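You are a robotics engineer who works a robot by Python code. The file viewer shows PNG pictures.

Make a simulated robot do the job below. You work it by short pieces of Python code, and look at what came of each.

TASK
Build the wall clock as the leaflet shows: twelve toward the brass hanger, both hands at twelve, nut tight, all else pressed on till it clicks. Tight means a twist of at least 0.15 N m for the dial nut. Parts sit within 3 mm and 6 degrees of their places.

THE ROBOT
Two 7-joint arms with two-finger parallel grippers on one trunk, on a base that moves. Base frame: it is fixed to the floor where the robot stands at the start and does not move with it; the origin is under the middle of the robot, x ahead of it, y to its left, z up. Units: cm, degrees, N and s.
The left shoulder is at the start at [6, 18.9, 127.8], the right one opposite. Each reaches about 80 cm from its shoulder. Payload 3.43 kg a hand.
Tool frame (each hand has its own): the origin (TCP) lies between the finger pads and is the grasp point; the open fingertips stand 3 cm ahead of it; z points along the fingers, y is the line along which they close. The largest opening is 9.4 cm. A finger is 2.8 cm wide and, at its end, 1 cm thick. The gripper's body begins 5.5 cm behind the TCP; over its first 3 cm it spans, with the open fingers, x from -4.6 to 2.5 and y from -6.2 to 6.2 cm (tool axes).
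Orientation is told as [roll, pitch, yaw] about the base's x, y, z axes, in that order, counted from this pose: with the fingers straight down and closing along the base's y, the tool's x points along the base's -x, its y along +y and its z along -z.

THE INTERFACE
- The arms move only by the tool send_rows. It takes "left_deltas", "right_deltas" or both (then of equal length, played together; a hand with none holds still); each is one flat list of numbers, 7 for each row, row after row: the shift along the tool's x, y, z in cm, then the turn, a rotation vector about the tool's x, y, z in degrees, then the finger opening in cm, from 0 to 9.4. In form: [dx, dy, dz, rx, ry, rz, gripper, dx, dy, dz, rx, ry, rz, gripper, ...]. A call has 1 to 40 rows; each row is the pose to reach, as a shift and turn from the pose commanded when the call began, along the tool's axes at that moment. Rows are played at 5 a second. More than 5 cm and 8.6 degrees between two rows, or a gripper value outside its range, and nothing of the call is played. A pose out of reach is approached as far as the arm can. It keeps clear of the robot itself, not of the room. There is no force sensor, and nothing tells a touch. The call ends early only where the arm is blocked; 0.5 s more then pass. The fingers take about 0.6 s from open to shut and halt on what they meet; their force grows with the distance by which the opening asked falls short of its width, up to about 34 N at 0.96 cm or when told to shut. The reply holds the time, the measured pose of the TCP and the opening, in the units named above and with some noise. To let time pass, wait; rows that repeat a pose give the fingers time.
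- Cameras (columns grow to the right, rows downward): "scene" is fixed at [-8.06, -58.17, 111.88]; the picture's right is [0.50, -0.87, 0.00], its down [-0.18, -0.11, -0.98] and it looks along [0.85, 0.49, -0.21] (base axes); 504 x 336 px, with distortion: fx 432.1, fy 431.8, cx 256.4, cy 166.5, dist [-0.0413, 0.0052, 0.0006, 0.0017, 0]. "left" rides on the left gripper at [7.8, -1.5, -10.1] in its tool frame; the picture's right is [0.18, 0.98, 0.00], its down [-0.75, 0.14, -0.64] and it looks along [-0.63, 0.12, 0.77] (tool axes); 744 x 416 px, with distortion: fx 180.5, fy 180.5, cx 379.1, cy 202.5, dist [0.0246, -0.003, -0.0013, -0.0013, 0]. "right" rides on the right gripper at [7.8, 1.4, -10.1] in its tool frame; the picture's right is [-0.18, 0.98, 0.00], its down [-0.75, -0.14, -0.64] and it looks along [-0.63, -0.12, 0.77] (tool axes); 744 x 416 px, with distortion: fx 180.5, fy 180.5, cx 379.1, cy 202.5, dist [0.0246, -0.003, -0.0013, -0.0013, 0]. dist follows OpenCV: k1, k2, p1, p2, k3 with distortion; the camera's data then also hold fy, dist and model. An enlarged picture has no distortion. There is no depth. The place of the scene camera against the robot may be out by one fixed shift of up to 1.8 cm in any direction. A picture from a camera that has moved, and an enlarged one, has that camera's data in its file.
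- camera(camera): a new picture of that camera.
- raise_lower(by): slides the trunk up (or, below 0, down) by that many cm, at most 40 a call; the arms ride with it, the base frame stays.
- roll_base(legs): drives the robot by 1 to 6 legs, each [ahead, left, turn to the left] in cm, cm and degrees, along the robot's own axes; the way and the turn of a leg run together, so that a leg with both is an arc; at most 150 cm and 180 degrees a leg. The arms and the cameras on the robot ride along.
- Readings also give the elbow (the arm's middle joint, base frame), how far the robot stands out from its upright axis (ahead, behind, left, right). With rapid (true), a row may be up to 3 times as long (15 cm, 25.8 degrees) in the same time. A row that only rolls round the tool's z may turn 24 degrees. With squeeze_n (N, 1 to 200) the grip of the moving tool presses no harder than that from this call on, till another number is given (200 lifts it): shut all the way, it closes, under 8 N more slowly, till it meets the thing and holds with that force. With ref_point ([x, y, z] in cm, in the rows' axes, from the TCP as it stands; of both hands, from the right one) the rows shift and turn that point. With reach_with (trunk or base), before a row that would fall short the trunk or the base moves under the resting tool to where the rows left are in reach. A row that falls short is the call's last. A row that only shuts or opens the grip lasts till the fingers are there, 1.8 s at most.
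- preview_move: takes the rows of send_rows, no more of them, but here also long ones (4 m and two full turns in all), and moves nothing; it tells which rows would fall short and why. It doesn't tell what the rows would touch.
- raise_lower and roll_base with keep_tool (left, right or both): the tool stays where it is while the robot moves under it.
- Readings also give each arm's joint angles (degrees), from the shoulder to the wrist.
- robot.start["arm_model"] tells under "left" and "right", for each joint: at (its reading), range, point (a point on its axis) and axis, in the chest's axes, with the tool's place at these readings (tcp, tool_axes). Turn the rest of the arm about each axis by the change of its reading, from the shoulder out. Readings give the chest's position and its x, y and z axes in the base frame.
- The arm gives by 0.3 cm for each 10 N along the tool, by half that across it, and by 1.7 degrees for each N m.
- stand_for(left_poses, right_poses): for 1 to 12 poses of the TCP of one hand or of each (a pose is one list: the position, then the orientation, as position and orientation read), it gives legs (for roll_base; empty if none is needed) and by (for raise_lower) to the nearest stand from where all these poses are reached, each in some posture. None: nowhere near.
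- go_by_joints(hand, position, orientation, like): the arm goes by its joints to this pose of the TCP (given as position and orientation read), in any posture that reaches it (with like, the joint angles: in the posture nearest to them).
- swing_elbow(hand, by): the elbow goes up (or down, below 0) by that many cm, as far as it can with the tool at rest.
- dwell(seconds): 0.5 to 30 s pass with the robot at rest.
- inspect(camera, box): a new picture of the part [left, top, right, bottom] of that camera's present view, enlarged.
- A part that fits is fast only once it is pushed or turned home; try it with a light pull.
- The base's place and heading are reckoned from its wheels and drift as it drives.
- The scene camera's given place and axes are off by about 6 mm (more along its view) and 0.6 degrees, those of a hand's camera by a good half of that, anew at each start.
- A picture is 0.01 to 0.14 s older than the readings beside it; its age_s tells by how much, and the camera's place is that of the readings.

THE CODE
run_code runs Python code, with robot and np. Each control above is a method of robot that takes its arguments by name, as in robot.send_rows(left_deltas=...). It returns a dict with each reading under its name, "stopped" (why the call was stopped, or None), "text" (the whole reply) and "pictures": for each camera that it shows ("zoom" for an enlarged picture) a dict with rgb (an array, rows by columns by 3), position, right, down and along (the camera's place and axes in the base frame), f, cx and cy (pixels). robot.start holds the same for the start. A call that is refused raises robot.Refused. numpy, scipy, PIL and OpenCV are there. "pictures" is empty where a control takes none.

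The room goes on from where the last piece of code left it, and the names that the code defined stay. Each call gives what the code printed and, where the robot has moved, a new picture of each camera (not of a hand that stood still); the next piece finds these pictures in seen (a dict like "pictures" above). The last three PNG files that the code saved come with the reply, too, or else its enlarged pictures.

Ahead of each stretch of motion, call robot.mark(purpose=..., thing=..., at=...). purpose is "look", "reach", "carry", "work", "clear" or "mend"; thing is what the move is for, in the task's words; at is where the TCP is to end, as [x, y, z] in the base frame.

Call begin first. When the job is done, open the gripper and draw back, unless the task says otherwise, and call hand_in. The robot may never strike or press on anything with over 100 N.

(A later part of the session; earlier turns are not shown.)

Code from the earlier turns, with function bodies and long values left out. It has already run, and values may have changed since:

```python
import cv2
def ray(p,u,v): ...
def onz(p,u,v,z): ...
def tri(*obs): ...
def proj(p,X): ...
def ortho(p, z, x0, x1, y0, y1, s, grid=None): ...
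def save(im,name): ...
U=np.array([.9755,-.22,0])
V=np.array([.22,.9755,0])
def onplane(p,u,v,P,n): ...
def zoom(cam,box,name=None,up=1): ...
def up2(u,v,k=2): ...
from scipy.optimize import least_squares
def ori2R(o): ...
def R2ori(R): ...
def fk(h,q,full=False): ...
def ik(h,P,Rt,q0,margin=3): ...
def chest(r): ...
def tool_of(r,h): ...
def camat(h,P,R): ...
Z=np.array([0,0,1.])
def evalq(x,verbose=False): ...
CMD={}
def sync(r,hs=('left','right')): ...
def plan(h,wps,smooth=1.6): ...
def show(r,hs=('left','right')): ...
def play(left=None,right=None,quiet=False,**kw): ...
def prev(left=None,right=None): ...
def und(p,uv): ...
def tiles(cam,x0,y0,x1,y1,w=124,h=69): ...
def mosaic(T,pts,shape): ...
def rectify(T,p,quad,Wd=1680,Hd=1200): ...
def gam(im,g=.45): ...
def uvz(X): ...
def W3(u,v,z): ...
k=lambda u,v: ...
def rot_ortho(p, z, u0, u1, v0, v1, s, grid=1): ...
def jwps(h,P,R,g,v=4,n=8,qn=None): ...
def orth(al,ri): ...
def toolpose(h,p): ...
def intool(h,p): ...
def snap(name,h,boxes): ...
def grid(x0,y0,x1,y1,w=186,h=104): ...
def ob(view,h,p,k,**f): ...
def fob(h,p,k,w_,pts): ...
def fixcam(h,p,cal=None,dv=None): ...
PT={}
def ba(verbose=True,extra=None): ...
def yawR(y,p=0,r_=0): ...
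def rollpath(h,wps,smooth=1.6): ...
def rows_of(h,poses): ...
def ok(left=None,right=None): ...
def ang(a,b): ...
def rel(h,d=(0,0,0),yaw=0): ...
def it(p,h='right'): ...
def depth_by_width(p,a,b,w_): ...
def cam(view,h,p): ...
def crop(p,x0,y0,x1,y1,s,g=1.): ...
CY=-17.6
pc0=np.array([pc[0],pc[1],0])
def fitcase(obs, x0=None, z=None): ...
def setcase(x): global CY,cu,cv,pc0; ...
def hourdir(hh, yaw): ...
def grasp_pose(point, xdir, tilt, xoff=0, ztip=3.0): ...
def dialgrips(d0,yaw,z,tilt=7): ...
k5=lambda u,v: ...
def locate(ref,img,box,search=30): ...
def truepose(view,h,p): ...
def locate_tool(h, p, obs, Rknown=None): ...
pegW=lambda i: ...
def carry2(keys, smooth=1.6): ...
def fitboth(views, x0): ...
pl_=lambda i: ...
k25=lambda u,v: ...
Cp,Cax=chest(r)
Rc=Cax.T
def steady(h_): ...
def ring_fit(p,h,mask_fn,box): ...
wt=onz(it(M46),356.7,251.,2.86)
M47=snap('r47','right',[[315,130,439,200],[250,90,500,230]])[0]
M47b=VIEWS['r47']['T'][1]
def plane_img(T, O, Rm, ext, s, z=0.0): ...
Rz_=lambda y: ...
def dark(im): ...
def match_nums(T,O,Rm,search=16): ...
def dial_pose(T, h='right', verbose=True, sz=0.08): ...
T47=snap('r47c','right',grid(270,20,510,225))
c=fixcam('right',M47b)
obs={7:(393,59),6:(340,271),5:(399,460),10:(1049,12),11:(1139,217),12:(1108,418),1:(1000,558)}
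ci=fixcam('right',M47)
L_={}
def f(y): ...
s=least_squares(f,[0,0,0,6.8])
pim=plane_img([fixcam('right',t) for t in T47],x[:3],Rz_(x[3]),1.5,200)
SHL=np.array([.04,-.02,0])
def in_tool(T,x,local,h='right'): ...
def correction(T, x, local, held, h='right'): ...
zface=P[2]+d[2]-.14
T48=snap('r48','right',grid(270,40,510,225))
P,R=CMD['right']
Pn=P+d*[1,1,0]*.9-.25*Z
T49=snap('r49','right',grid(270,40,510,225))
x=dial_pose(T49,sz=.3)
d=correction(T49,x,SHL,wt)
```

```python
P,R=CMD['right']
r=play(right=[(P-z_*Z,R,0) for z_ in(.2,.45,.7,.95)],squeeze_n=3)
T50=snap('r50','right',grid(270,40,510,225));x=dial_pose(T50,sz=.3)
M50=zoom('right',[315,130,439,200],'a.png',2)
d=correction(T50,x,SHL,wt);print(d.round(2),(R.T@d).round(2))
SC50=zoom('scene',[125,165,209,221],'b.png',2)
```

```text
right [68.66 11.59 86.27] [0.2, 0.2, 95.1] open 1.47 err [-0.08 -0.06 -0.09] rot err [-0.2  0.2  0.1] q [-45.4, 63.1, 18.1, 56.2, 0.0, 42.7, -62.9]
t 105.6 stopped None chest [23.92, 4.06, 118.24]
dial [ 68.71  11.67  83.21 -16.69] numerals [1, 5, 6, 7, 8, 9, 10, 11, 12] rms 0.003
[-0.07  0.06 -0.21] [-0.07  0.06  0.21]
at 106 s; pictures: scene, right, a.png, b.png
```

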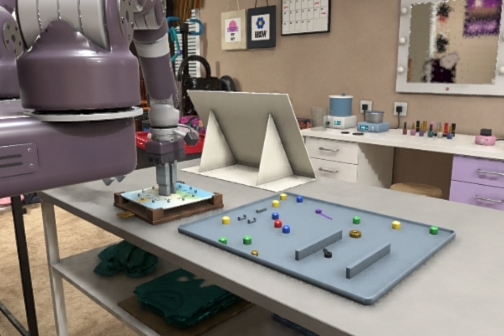

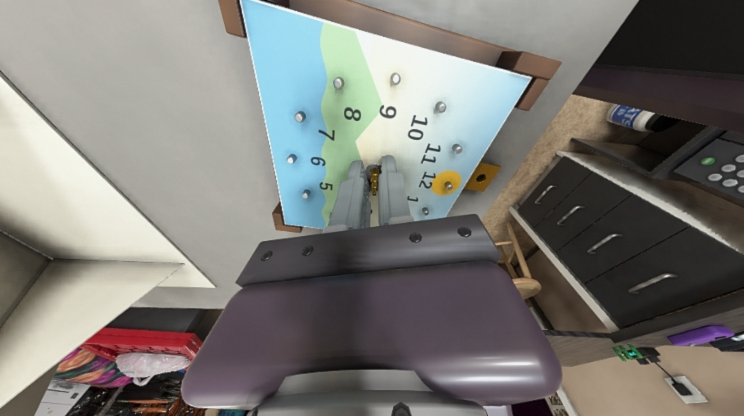

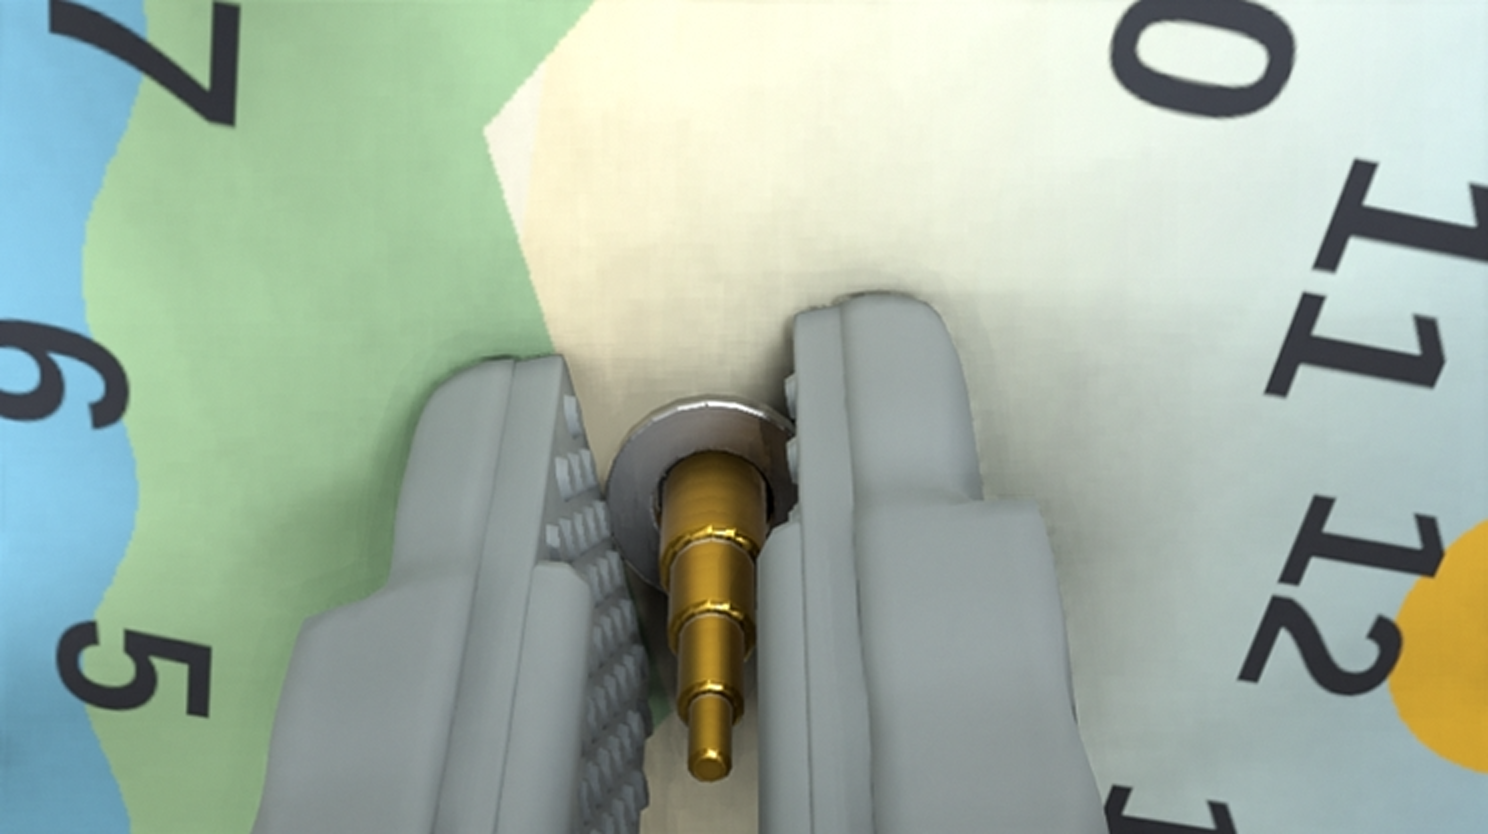

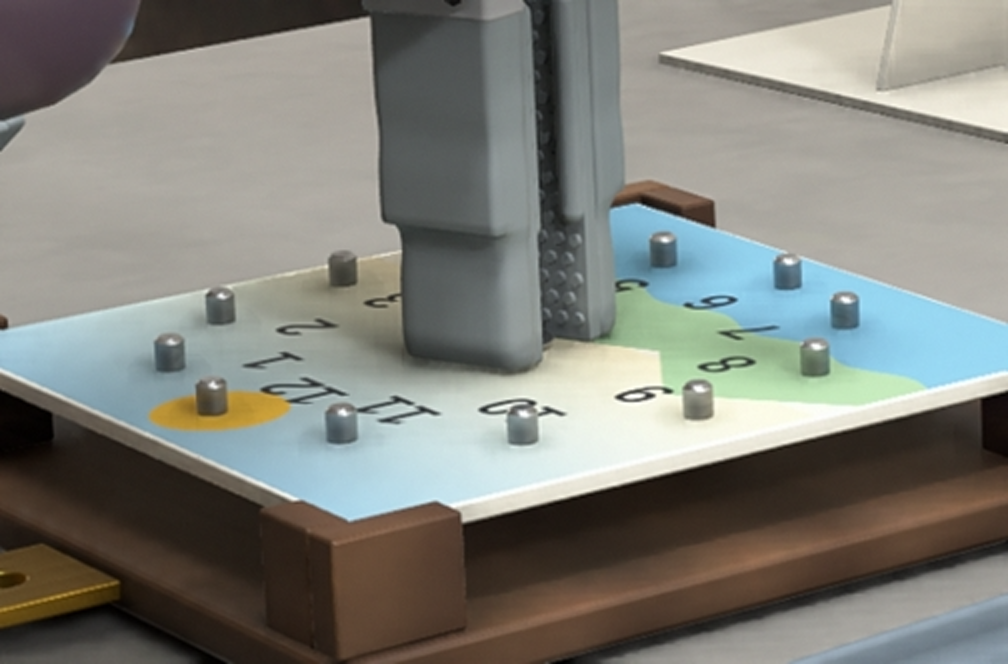

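```python
S9=zoom('scene',[285,220,405,285],'a.png',2.5)
cs=fixcam('scene',S9)
save(rot_ortho(cs,80.45,56,84,-32,-8,36,2),'b.png')
```

```text
at 106 s; pictures: a.png, b.png
```

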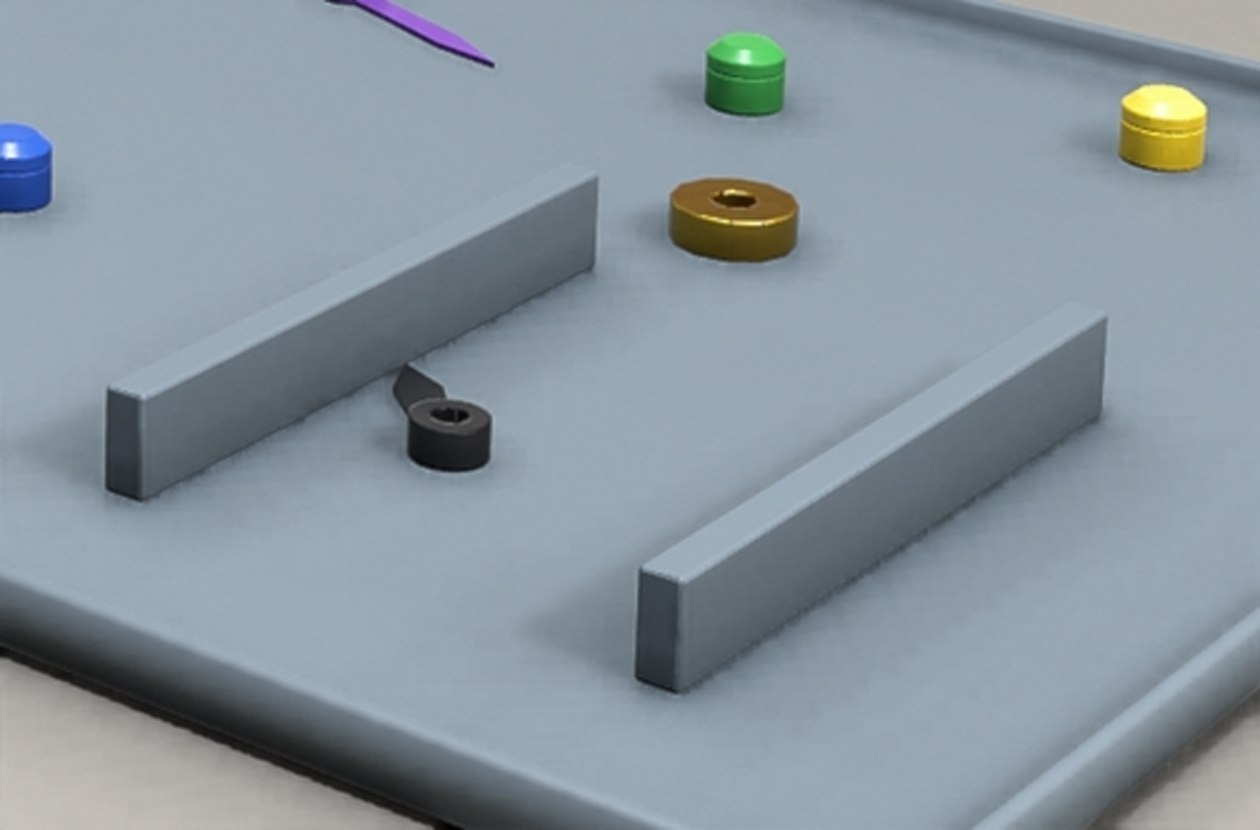

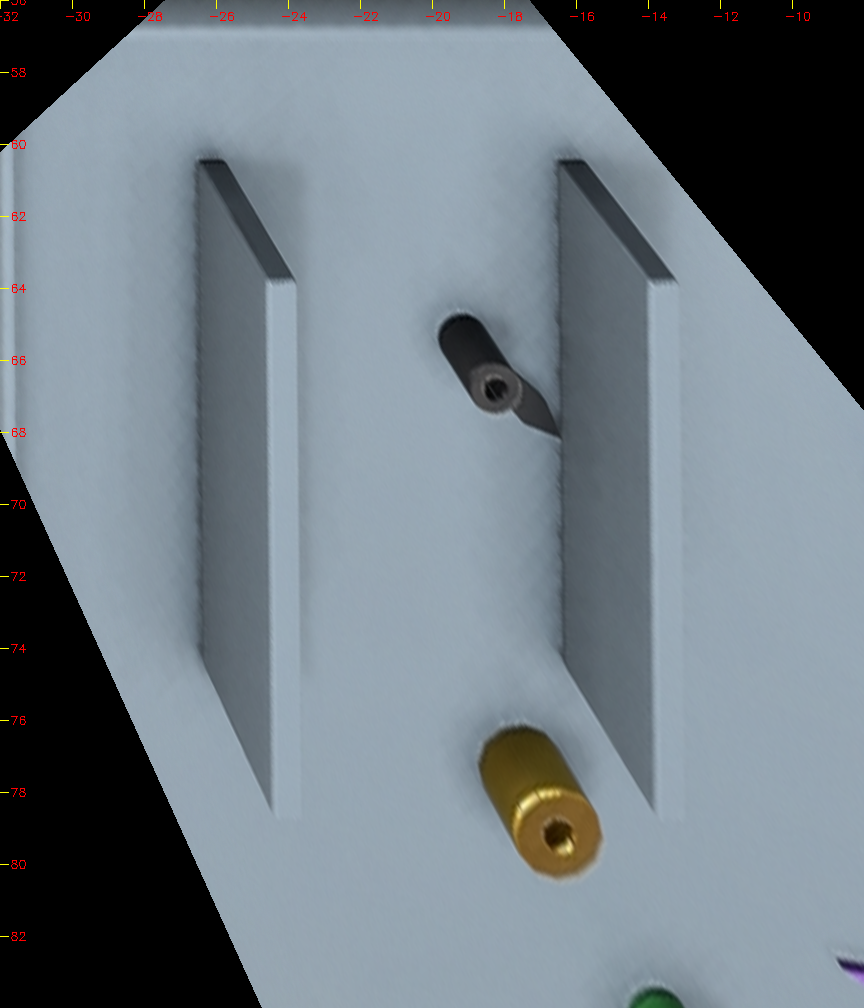

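```python
P,R=CMD['right']
robot.mark(purpose='clear',thing='the washer',at=list((P+4.5*Z).round(1)))
r=play(right=[(P,R,2.4)],squeeze_n=20,quiet=True)
nu=PT['nut']*[1,1,0];Rn=yawR(140)
pR=plan('right',[(P+3*Z,R,2.6,1.6),(P+4.8*Z-3*V,yawR(99),3,3),(nu+90*Z+4*V-1*U,yawR(136),3.4,4),(nu+86.2*Z,Rn,3.4,2)])
if ok(right=pR):
    robot.mark(purpose='reach',thing='the nut',at=list((nu+83.6*Z).round(1)))
    r=play(right=pR)
    M51=snap('r51','right',[[315,120,439,190]]+grid(130,0,620,240))[0];save(cv2.resize(M51['rgb'],None,fx=2,fy=2,interpolation=cv2.INTER_CUBIC),'a.png')
    SC51=zoom('scene',[125,165,209,221],'b.png',2)
```

```text
right [ 71.55 -34.22  86.16] [0.1, -0.3, 139.7] open 3.37 err [-0.12 -0.04 -0.04] rot err [ 0.1  0.3 -0.3] q [8.5, 59.6, 21.1, 59.9, 0.1, 39.5, -161.6]
t 110.5 stopped None chest [23.87, 3.94, 118.3]
at 111 s; pictures: scene, right, a.png, b.png
```

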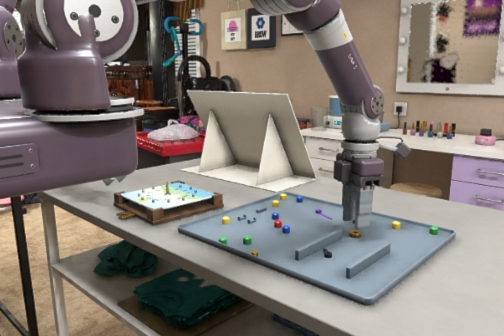

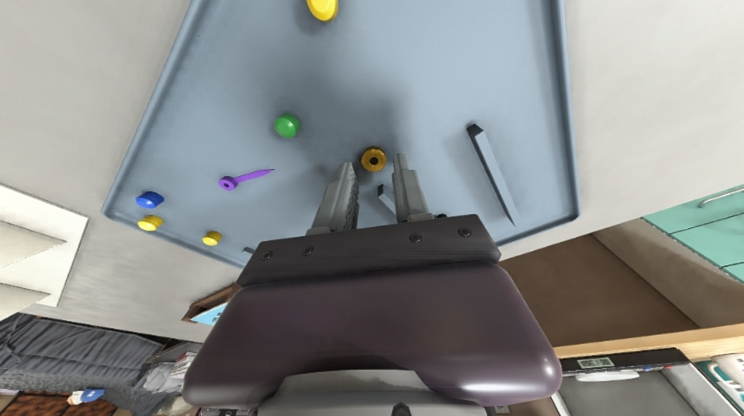

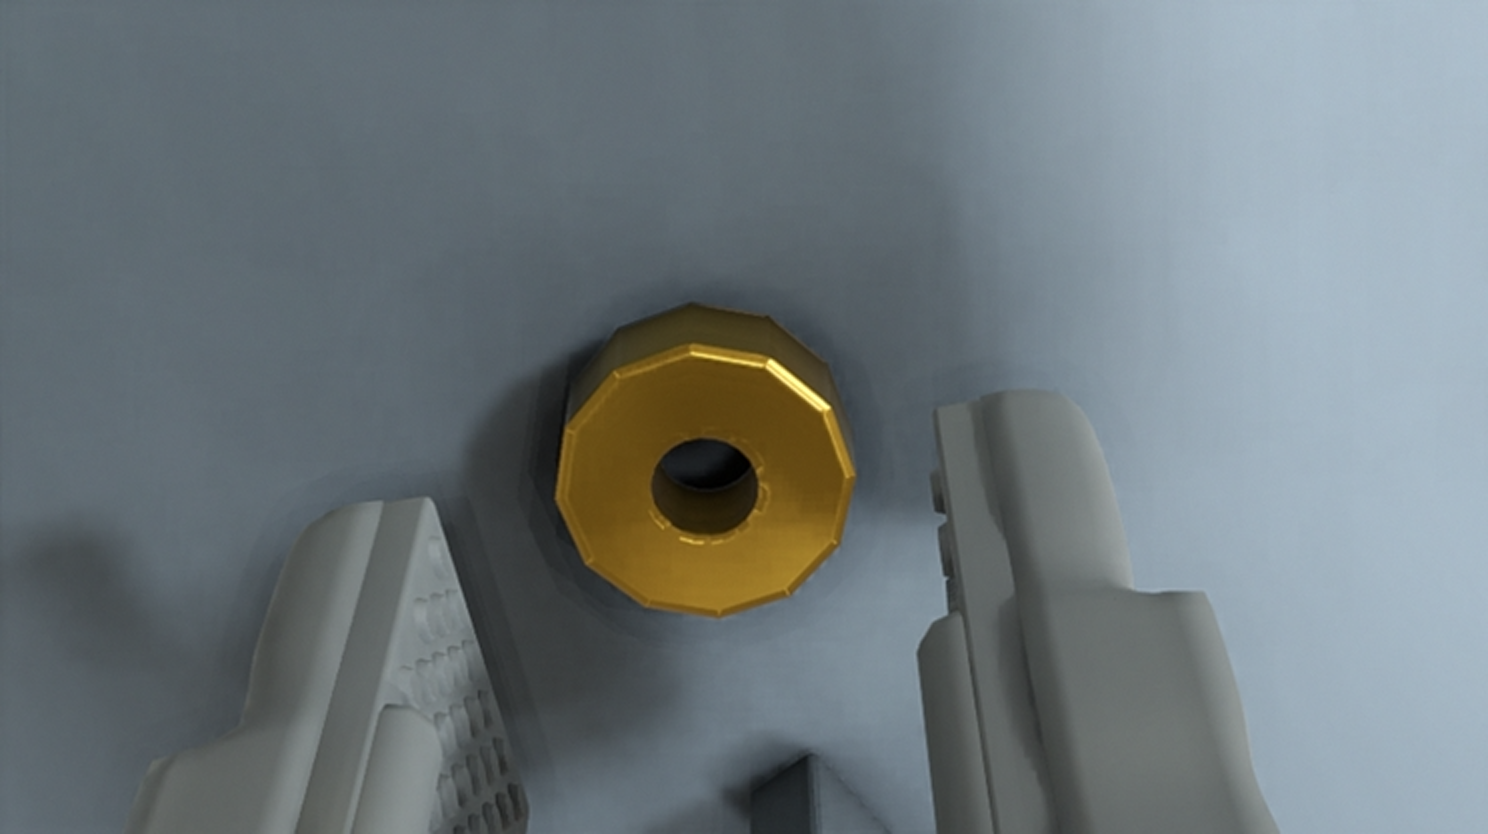

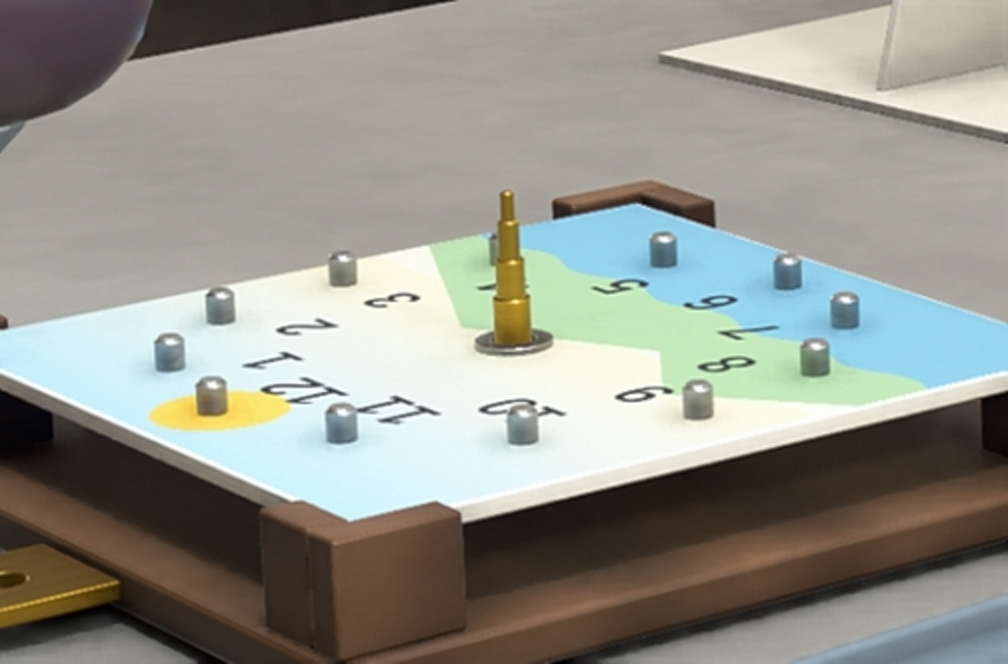

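```python
ob('r51','right',M51,2,nut=(705,487));ob('s','scene',S9,2.5,nut=(735,198));ba(False)
Pt,Rt=truepose('r51','right',M51);zt_=Pt[2]-PT['nut'][2];c=it(M51)
n0=onz(c,*up2(705,487),zt_);a_=onz(c,*up2(555,497),zt_);b_=onz(c,*up2(856,477),zt_)
va=np.degrees(np.arctan2(*(b_-a_)[[1,0]]));print(PT['nut'],Pt,n0.round(2),np.linalg.norm(a_-b_),va)
# flats' normals lie at va+15+30k in tool angle; turn the hand so that one lies along y
turn=((va+15-90+15)%30)-15;print('turn about tool z',turn)
P,R=CMD['right'];Rn=R@Rz_(turn)
Pn=P+R@np.array([n0[0],n0[1],0]);Pn[2]=83.58+(P[2]-Pt[2])
r=play(right=plan('right',[(Pn+1.2*Z,Rn,3.3,1.2),(Pn,Rn,3.2,.7)]))
r=play(right=[(Pn,Rn,0)],squeeze_n=15)
M52=zoom('right',[315,130,439,200],'a.png',2)
```

```text
left [ 0.2  -0.04 -0.1  -0.38  0.24  0.09] +- [0.03 0.04 0.06 0.13 0.11 0.1 ]
right [ 0.25  0.23 -0.69 -0.36  0.48  0.12] +- [0.03 0.05 0.05 0.15 0.11 0.09]
scene [-0.05  0.2   0.69  0.26 -0.3   0.09] +- [0.16 0.21 0.12 0.13 0.1  0.12]
finger [-0.05  0.08  0.  ] cost 58.4 n 429
[ 71.64823745 -34.17465656  81.2341804 ] [ 71.50256537 -34.18319293  86.09860224] [ 0.13 -0.09  4.86] 2.3907617447675147 96.43770697653805
turn about tool z -8.562293023461947
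right [ 71.64 -34.27  83.62] [0.0, -0.4, 148.8] open 3.25 err [-0.19 -0.08 -0.06] rot err [0.2 0.3 0.2] q [8.6, 64.3, 20.5, 56.6, 0.2, 38.9, -170.8]
t 111.8 stopped None chest [23.88, 3.93, 118.3]
right [ 71.66 -34.26  83.65] [-0.1, 0.0, 148.7] open 2.35 err [-0.17 -0.07 -0.03] rot err [ 0.1 -0.1  0.1] q [8.6, 63.9, 20.8, 57.0, 0.3, 38.2, -170.8]
t 113.0 stopped None chest [23.88, 3.93, 118.3]
at 113 s; pictures: scene, right, a.png
```

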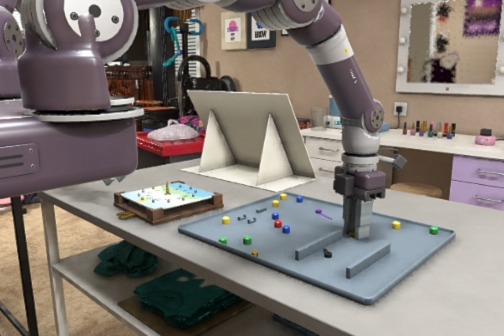

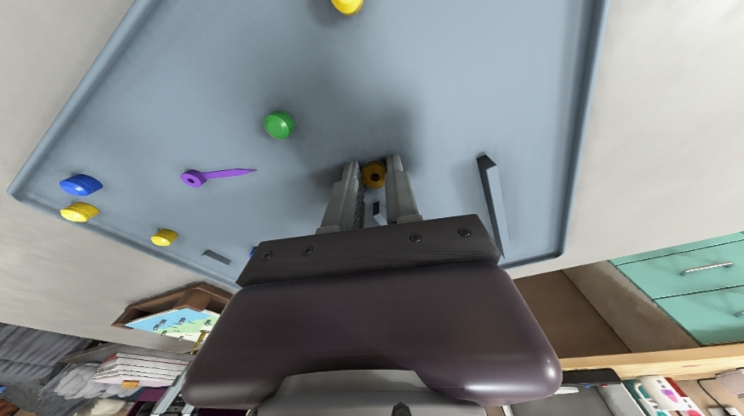

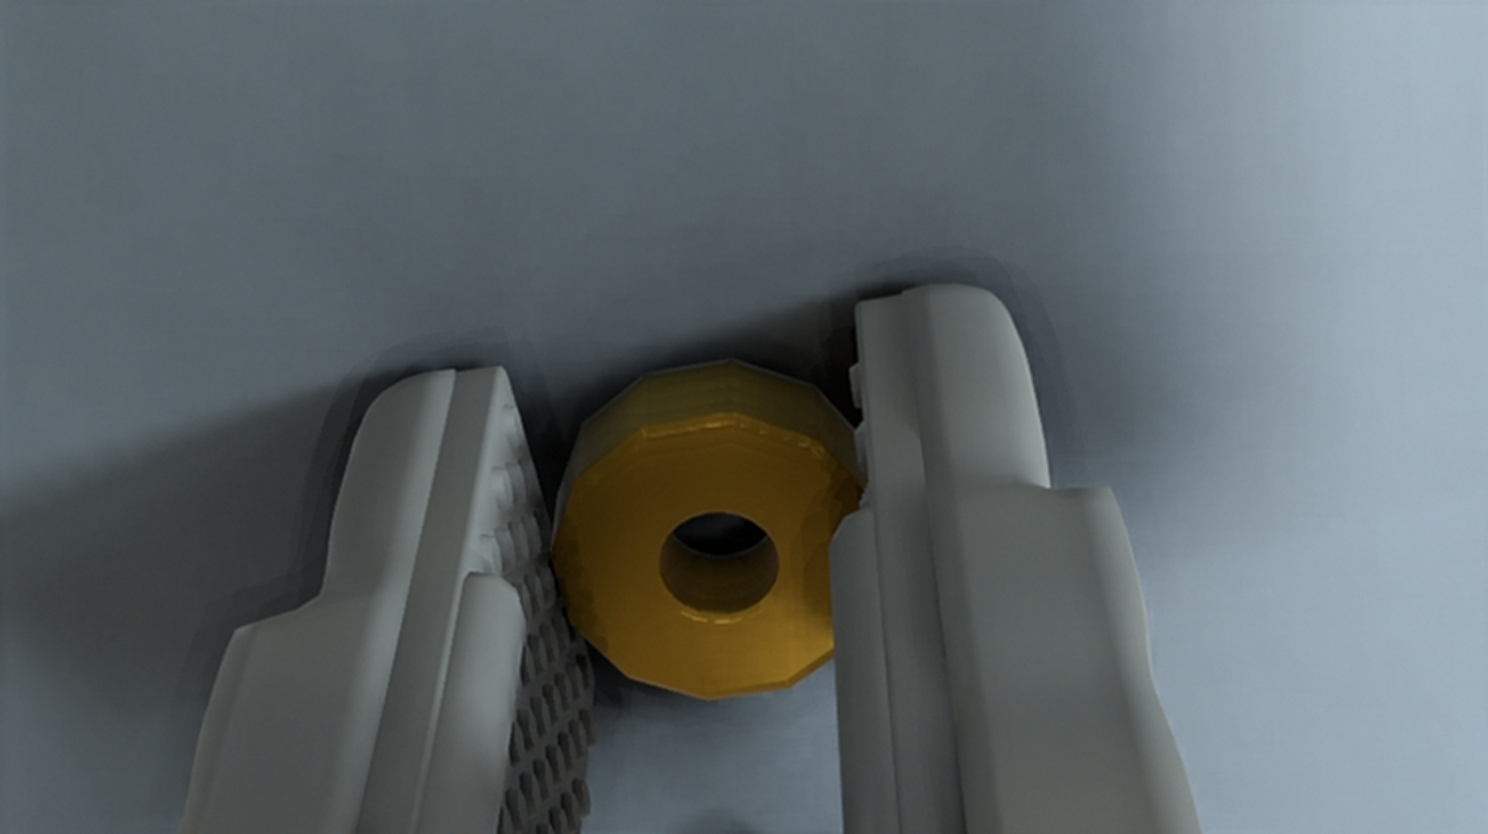

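```python
nt=onz(it(M52),*up2(719,564),2.38);print(nt.round(2))
setcase([68.62,11.66,-16.7])
SHR=np.array(Cp)+Rc@np.array([5.83,-18.83,0])
def az(P): return np.degrees(np.arctan2(P[1]-SHR[1],P[0]-SHR[0]))
sh=pc0+Rz_(CY)@SHL
R1_=yawR(az(sh)+165);Ph=sh-R1_@np.array([nt[0],nt[1],0])+90.6*Z
P,R=CMD['right'];m1=P+5*Z+3*V;m2=Ph+2*Z-6*V+1*U;mm=(m1+m2)/2+1*Z
pR=plan('right',[(P+2.5*Z,yawR(az(P)+168),0,2),(m1,yawR(az(m1)+165),0,3.5),(mm,yawR(az(mm)+165),0,4),(m2,yawR(az(m2)+165),0,4),(Ph+1.3*Z,R1_,0,2.5),(Ph,R1_,0,1.)])
if ok(right=pR):
    robot.mark(purpose='carry',thing='the nut',at=list((sh+87.3*Z).round(1)))
    r=play(right=pR)
    T53=snap('r53','right',grid(250,30,510,225));x=dial_pose(T53,sz=.3)
    M53=zoom('right',[315,130,439,200],'a.png',2)
    print(correction(T53,x,SHL,nt).round(2))
```

```text
[-0.13 -0.    2.38]
right [68.82 11.66 90.52] [0.0, -0.1, -162.9] open 2.33 err [ 0.04 -0.01 -0.08] rot err [-0.   0.1  0.1] q [-45.3, 56.7, 18.7, 58.9, 0.2, 45.6, -165.1]
t 117.0 stopped None chest [23.98, 4.12, 118.34]
dial [ 68.55  11.55  83.09 -16.76] numerals [2, 3, 4, 5, 6, 7, 8, 9] rms 0.001
[-0.08 -0.02 -4.98]
at 117 s; pictures: scene, right, a.png
```

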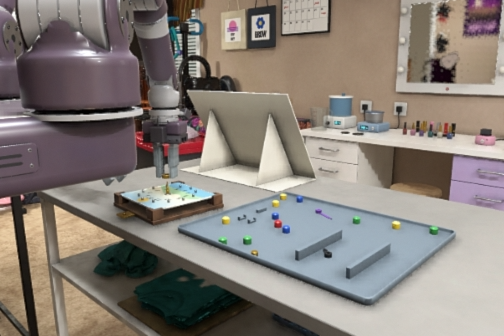

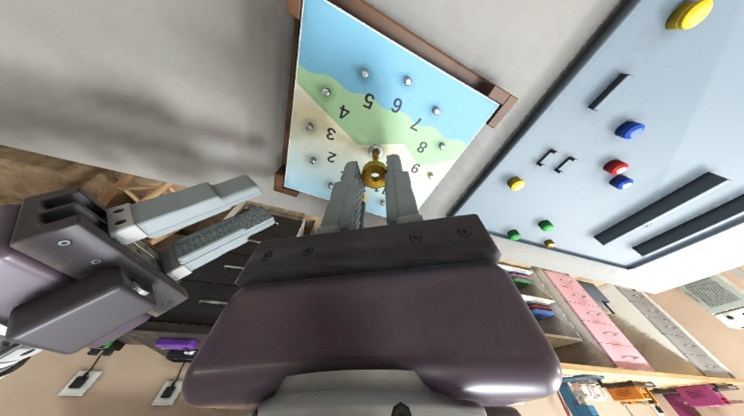

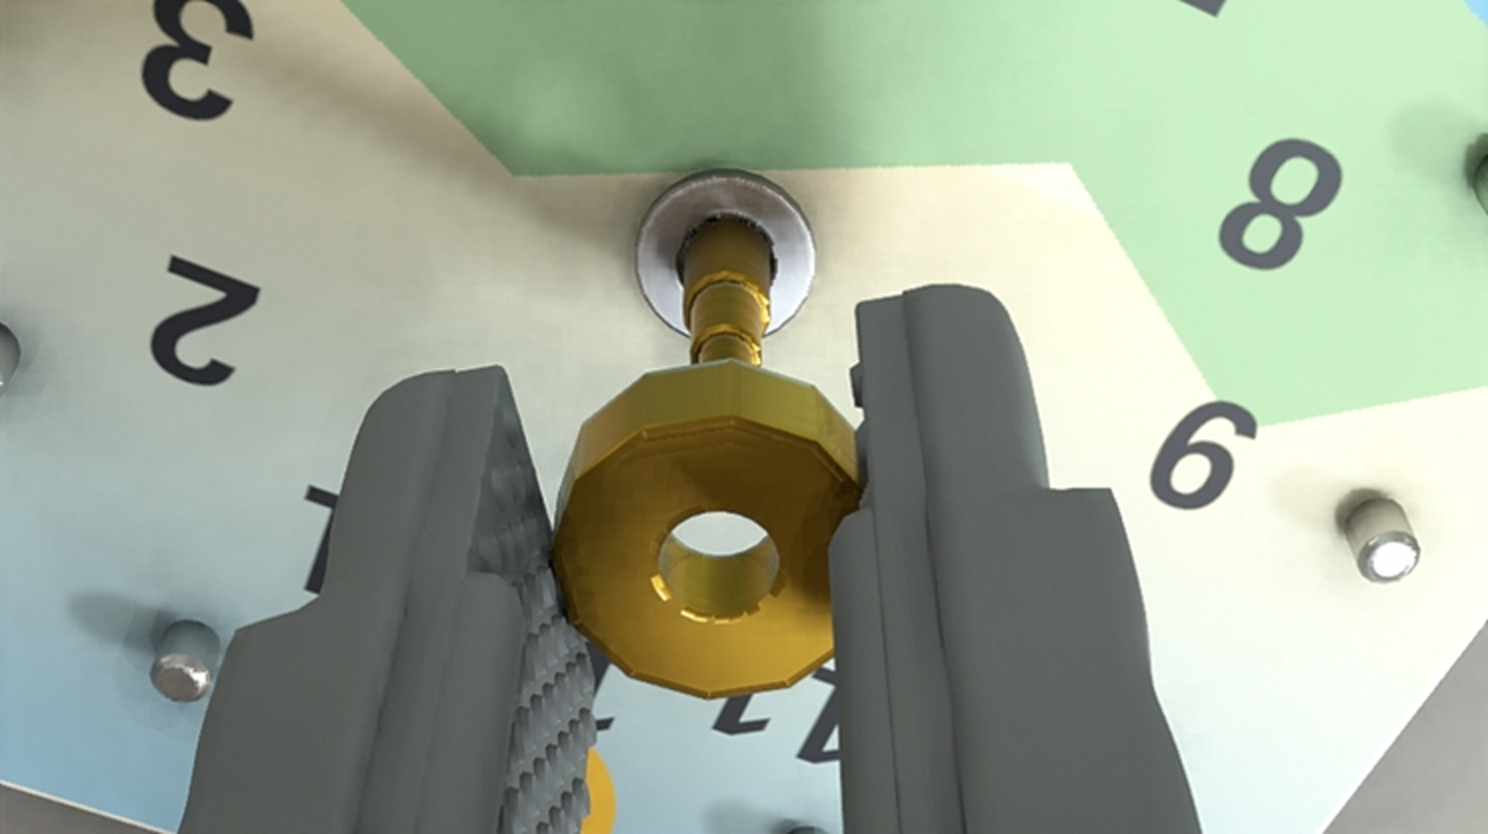

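```python
P,R=CMD['right']
r=play(right=plan('right',[(P-2.85*Z+np.array([-.02,0,0]),R,0,.7)]))
T54=snap('r54','right',grid(250,30,510,225));x=dial_pose(T54,sz=.3)
M54=zoom('right',[315,130,439,200],'a.png',2)
d=correction(T54,x,SHL,nt);print(d.round(2),(R.T@d).round(2))
```

```text
right [68.7  11.75 87.78] [0.0, -0.1, -162.9] open 2.33 err [-0.06  0.08  0.03] rot err [-0.   0.1  0.1] q [-45.5, 60.6, 19.0, 56.7, 0.2, 43.6, -164.9]
t 118.5 stopped None chest [23.98, 4.13, 118.34]
dial [ 68.53  11.55  83.23 -16.76] numerals [2, 3, 4, 5, 6, 7, 8, 9] rms 0.002
[ 0.01 -0.11 -2.14] [-0.02  0.11  2.14]
at 119 s; pictures: scene, right, a.png
```

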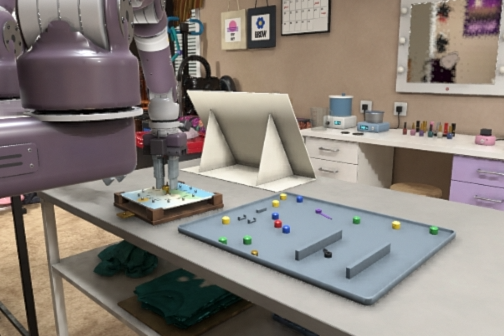

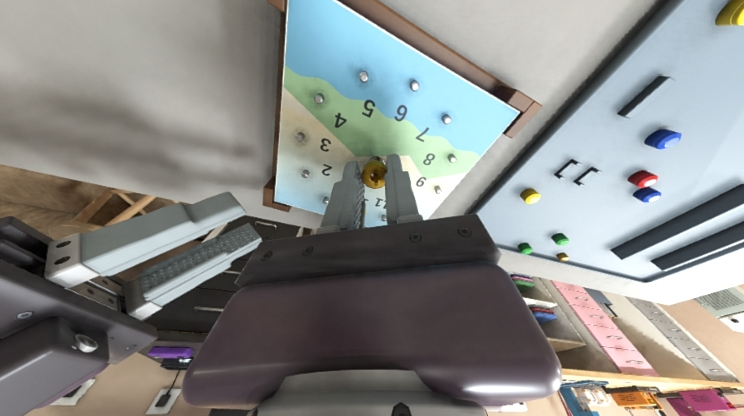

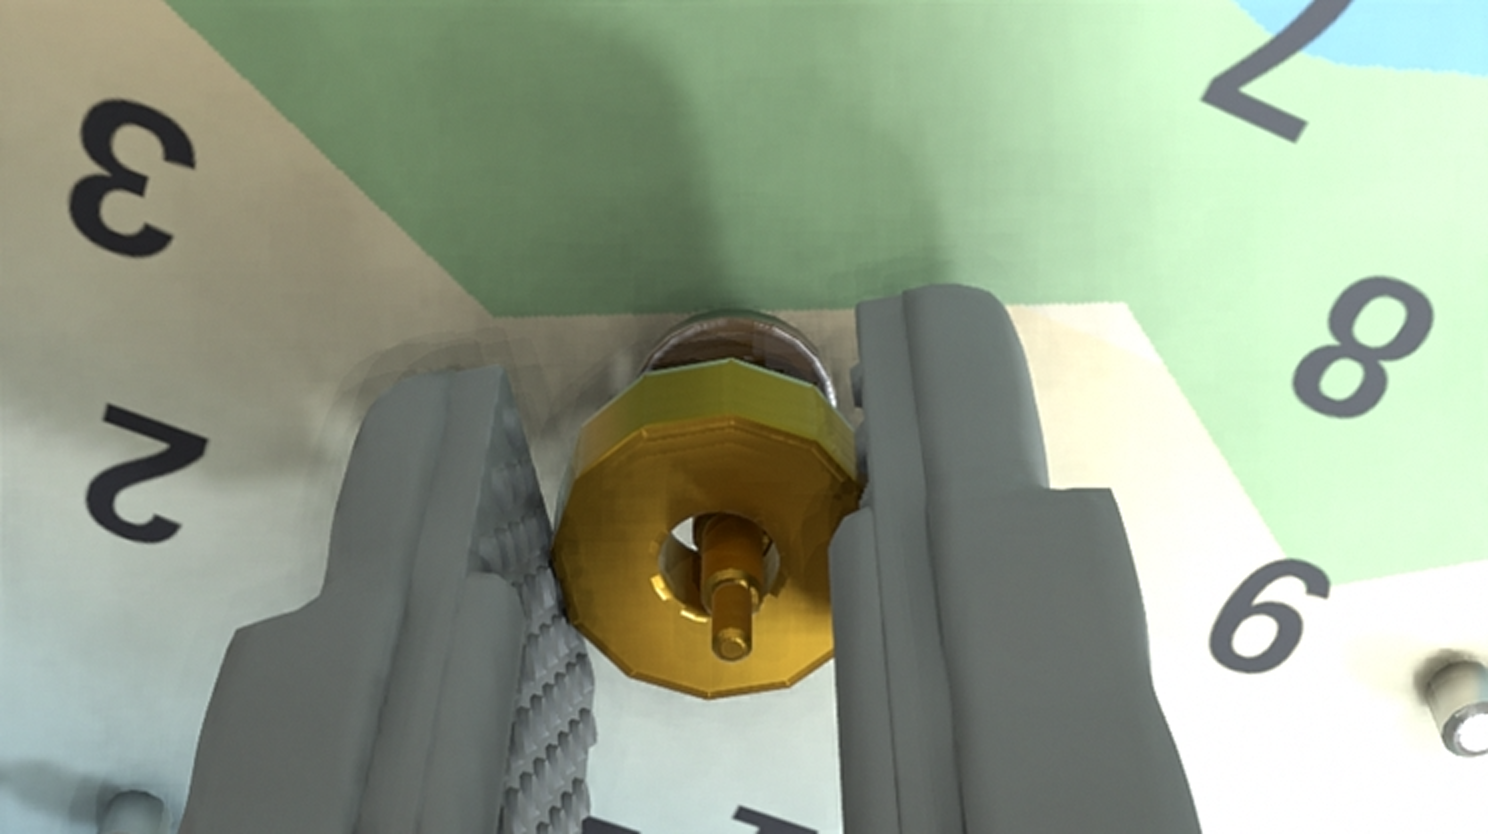

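```python
P,R=CMD['right'];Pn=P+d*[1,1,0]*.9
r=play(right=[(Pn-.1*Z,R,0),(Pn-.3*Z,R,0),(Pn-.5*Z,R,0),(Pn-.65*Z,R,0)])
def nutstate(name,up=False):
    T=snap(name,'right',grid(230,10,530,225));x=dial_pose(T,sz=.3)
    M=zoom('right',[315,130,439,200]);d=correction(T,x,SHL,nt);print('to shaft',d.round(2),'tool',(CMD['right'][1].T@d).round(2))
    return T,x,M,d
T55,x,M55,d=nutstate('r55');save(crop(M55,200,100,520,400,4),'a.png')
SC55=zoom('scene',[125,165,209,221]);save(crop(SC55,170,80,340,220,7),'b.png')
```

```text
right [68.72 11.65 87.02] [0.0, -0.1, -162.9] open 2.33 err [-0.05  0.08 -0.08] rot err [-0.   0.1  0.1] q [-45.4, 61.5, 19.1, 56.3, 0.2, 43.1, -165.0]
t 119.6 stopped None chest [23.99, 4.13, 118.34]
dial [ 68.6   11.52  83.23 -16.67] numerals [2, 3, 4, 5, 6, 7, 8, 9] rms 0.002
to shaft [-0.01 -0.05 -1.47] tool [-0.02  0.05  1.47]
at 120 s; pictures: scene, right, a.png, b.png
```

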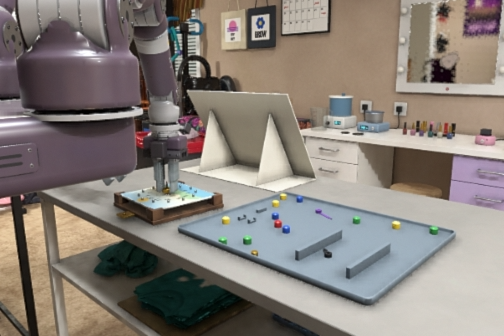

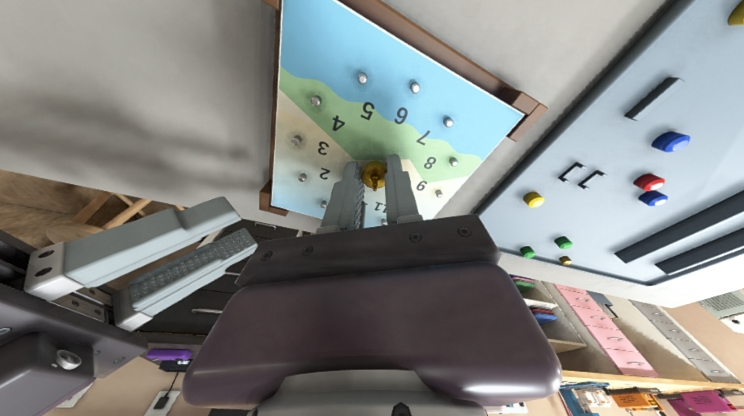

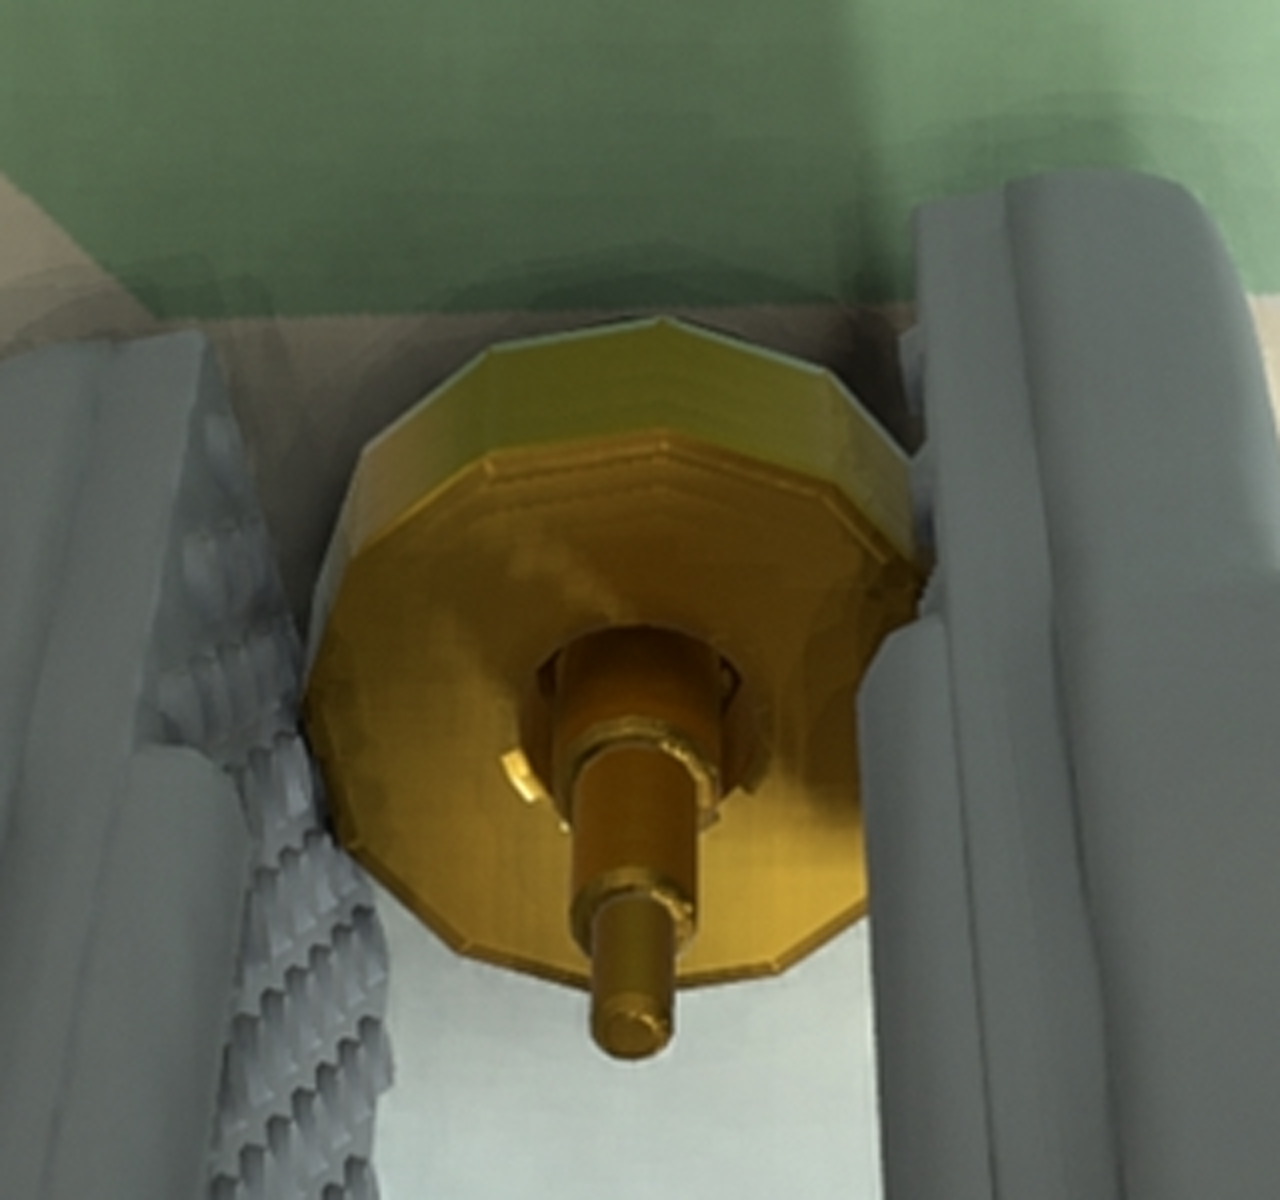

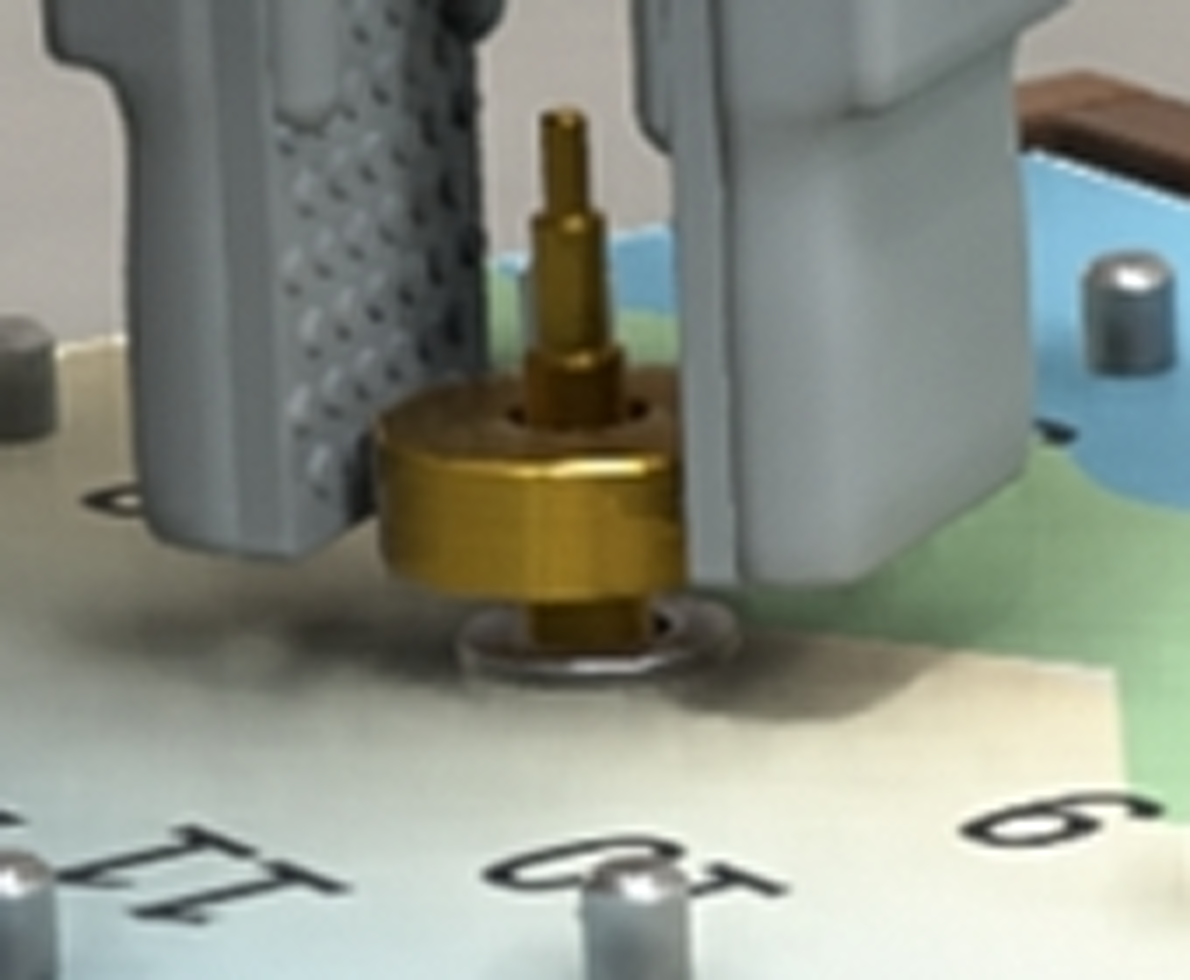

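```python
P,R=CMD['right'];Pn=P+d*[1,1,0]*.8
setcase([68.62,11.62,-16.75])
Pq,Rq=steady(.5)
pL=plan('left',[(Pq+.7*Z,Rq,0,1.),(Pq,Rq,0,.5)])
robot.mark(purpose='work',thing='start the nut on its thread and steady the case',at=list((Pn-.4*Z).round(1)))
r=play(right=[(Pn-.15*Z,R,0),(Pn-.3*Z,R,0),(Pn-.42*Z,R,0)],left=pL)
T56,x,M56,d=nutstate('r56')
SC56=zoom('scene',[125,165,209,221]);save(crop(SC56,170,80,340,220,7),'b.png')
SC56b=zoom('scene',[85,160,169,216],'a.png',2)
N56=zoom('left',[315,120,439,190],'c.png',2)
```

```text
left [63.45 23.79 87.14] [-0.5, -41.9, -86.7] open 0.0 err [0.03 0.2  0.02] rot err [ 0.1  0.4 -0. ] q [42.7, 27.6, 66.4, 71.6, 51.4, 49.7, -162.7]
right [68.68 11.54 86.96] [0.0, 0.0, -162.9] open 2.33 err [-0.08  0.02  0.28] rot err [0.  0.  0.1] q [-45.3, 61.5, 19.2, 56.3, 0.1, 42.8, -165.0]
t 120.9 stopped None chest [23.95, 4.12, 118.34]
dial [ 68.49  11.6   83.14 -16.8 ] numerals [2, 3, 4, 5, 6, 7, 8, 9, 11] rms 0.002
to shaft [ 0.    0.02 -1.33] tool [ 0.01 -0.01  1.33]
at 121 s; pictures: scene, left, b.png, a.png, c.png
```

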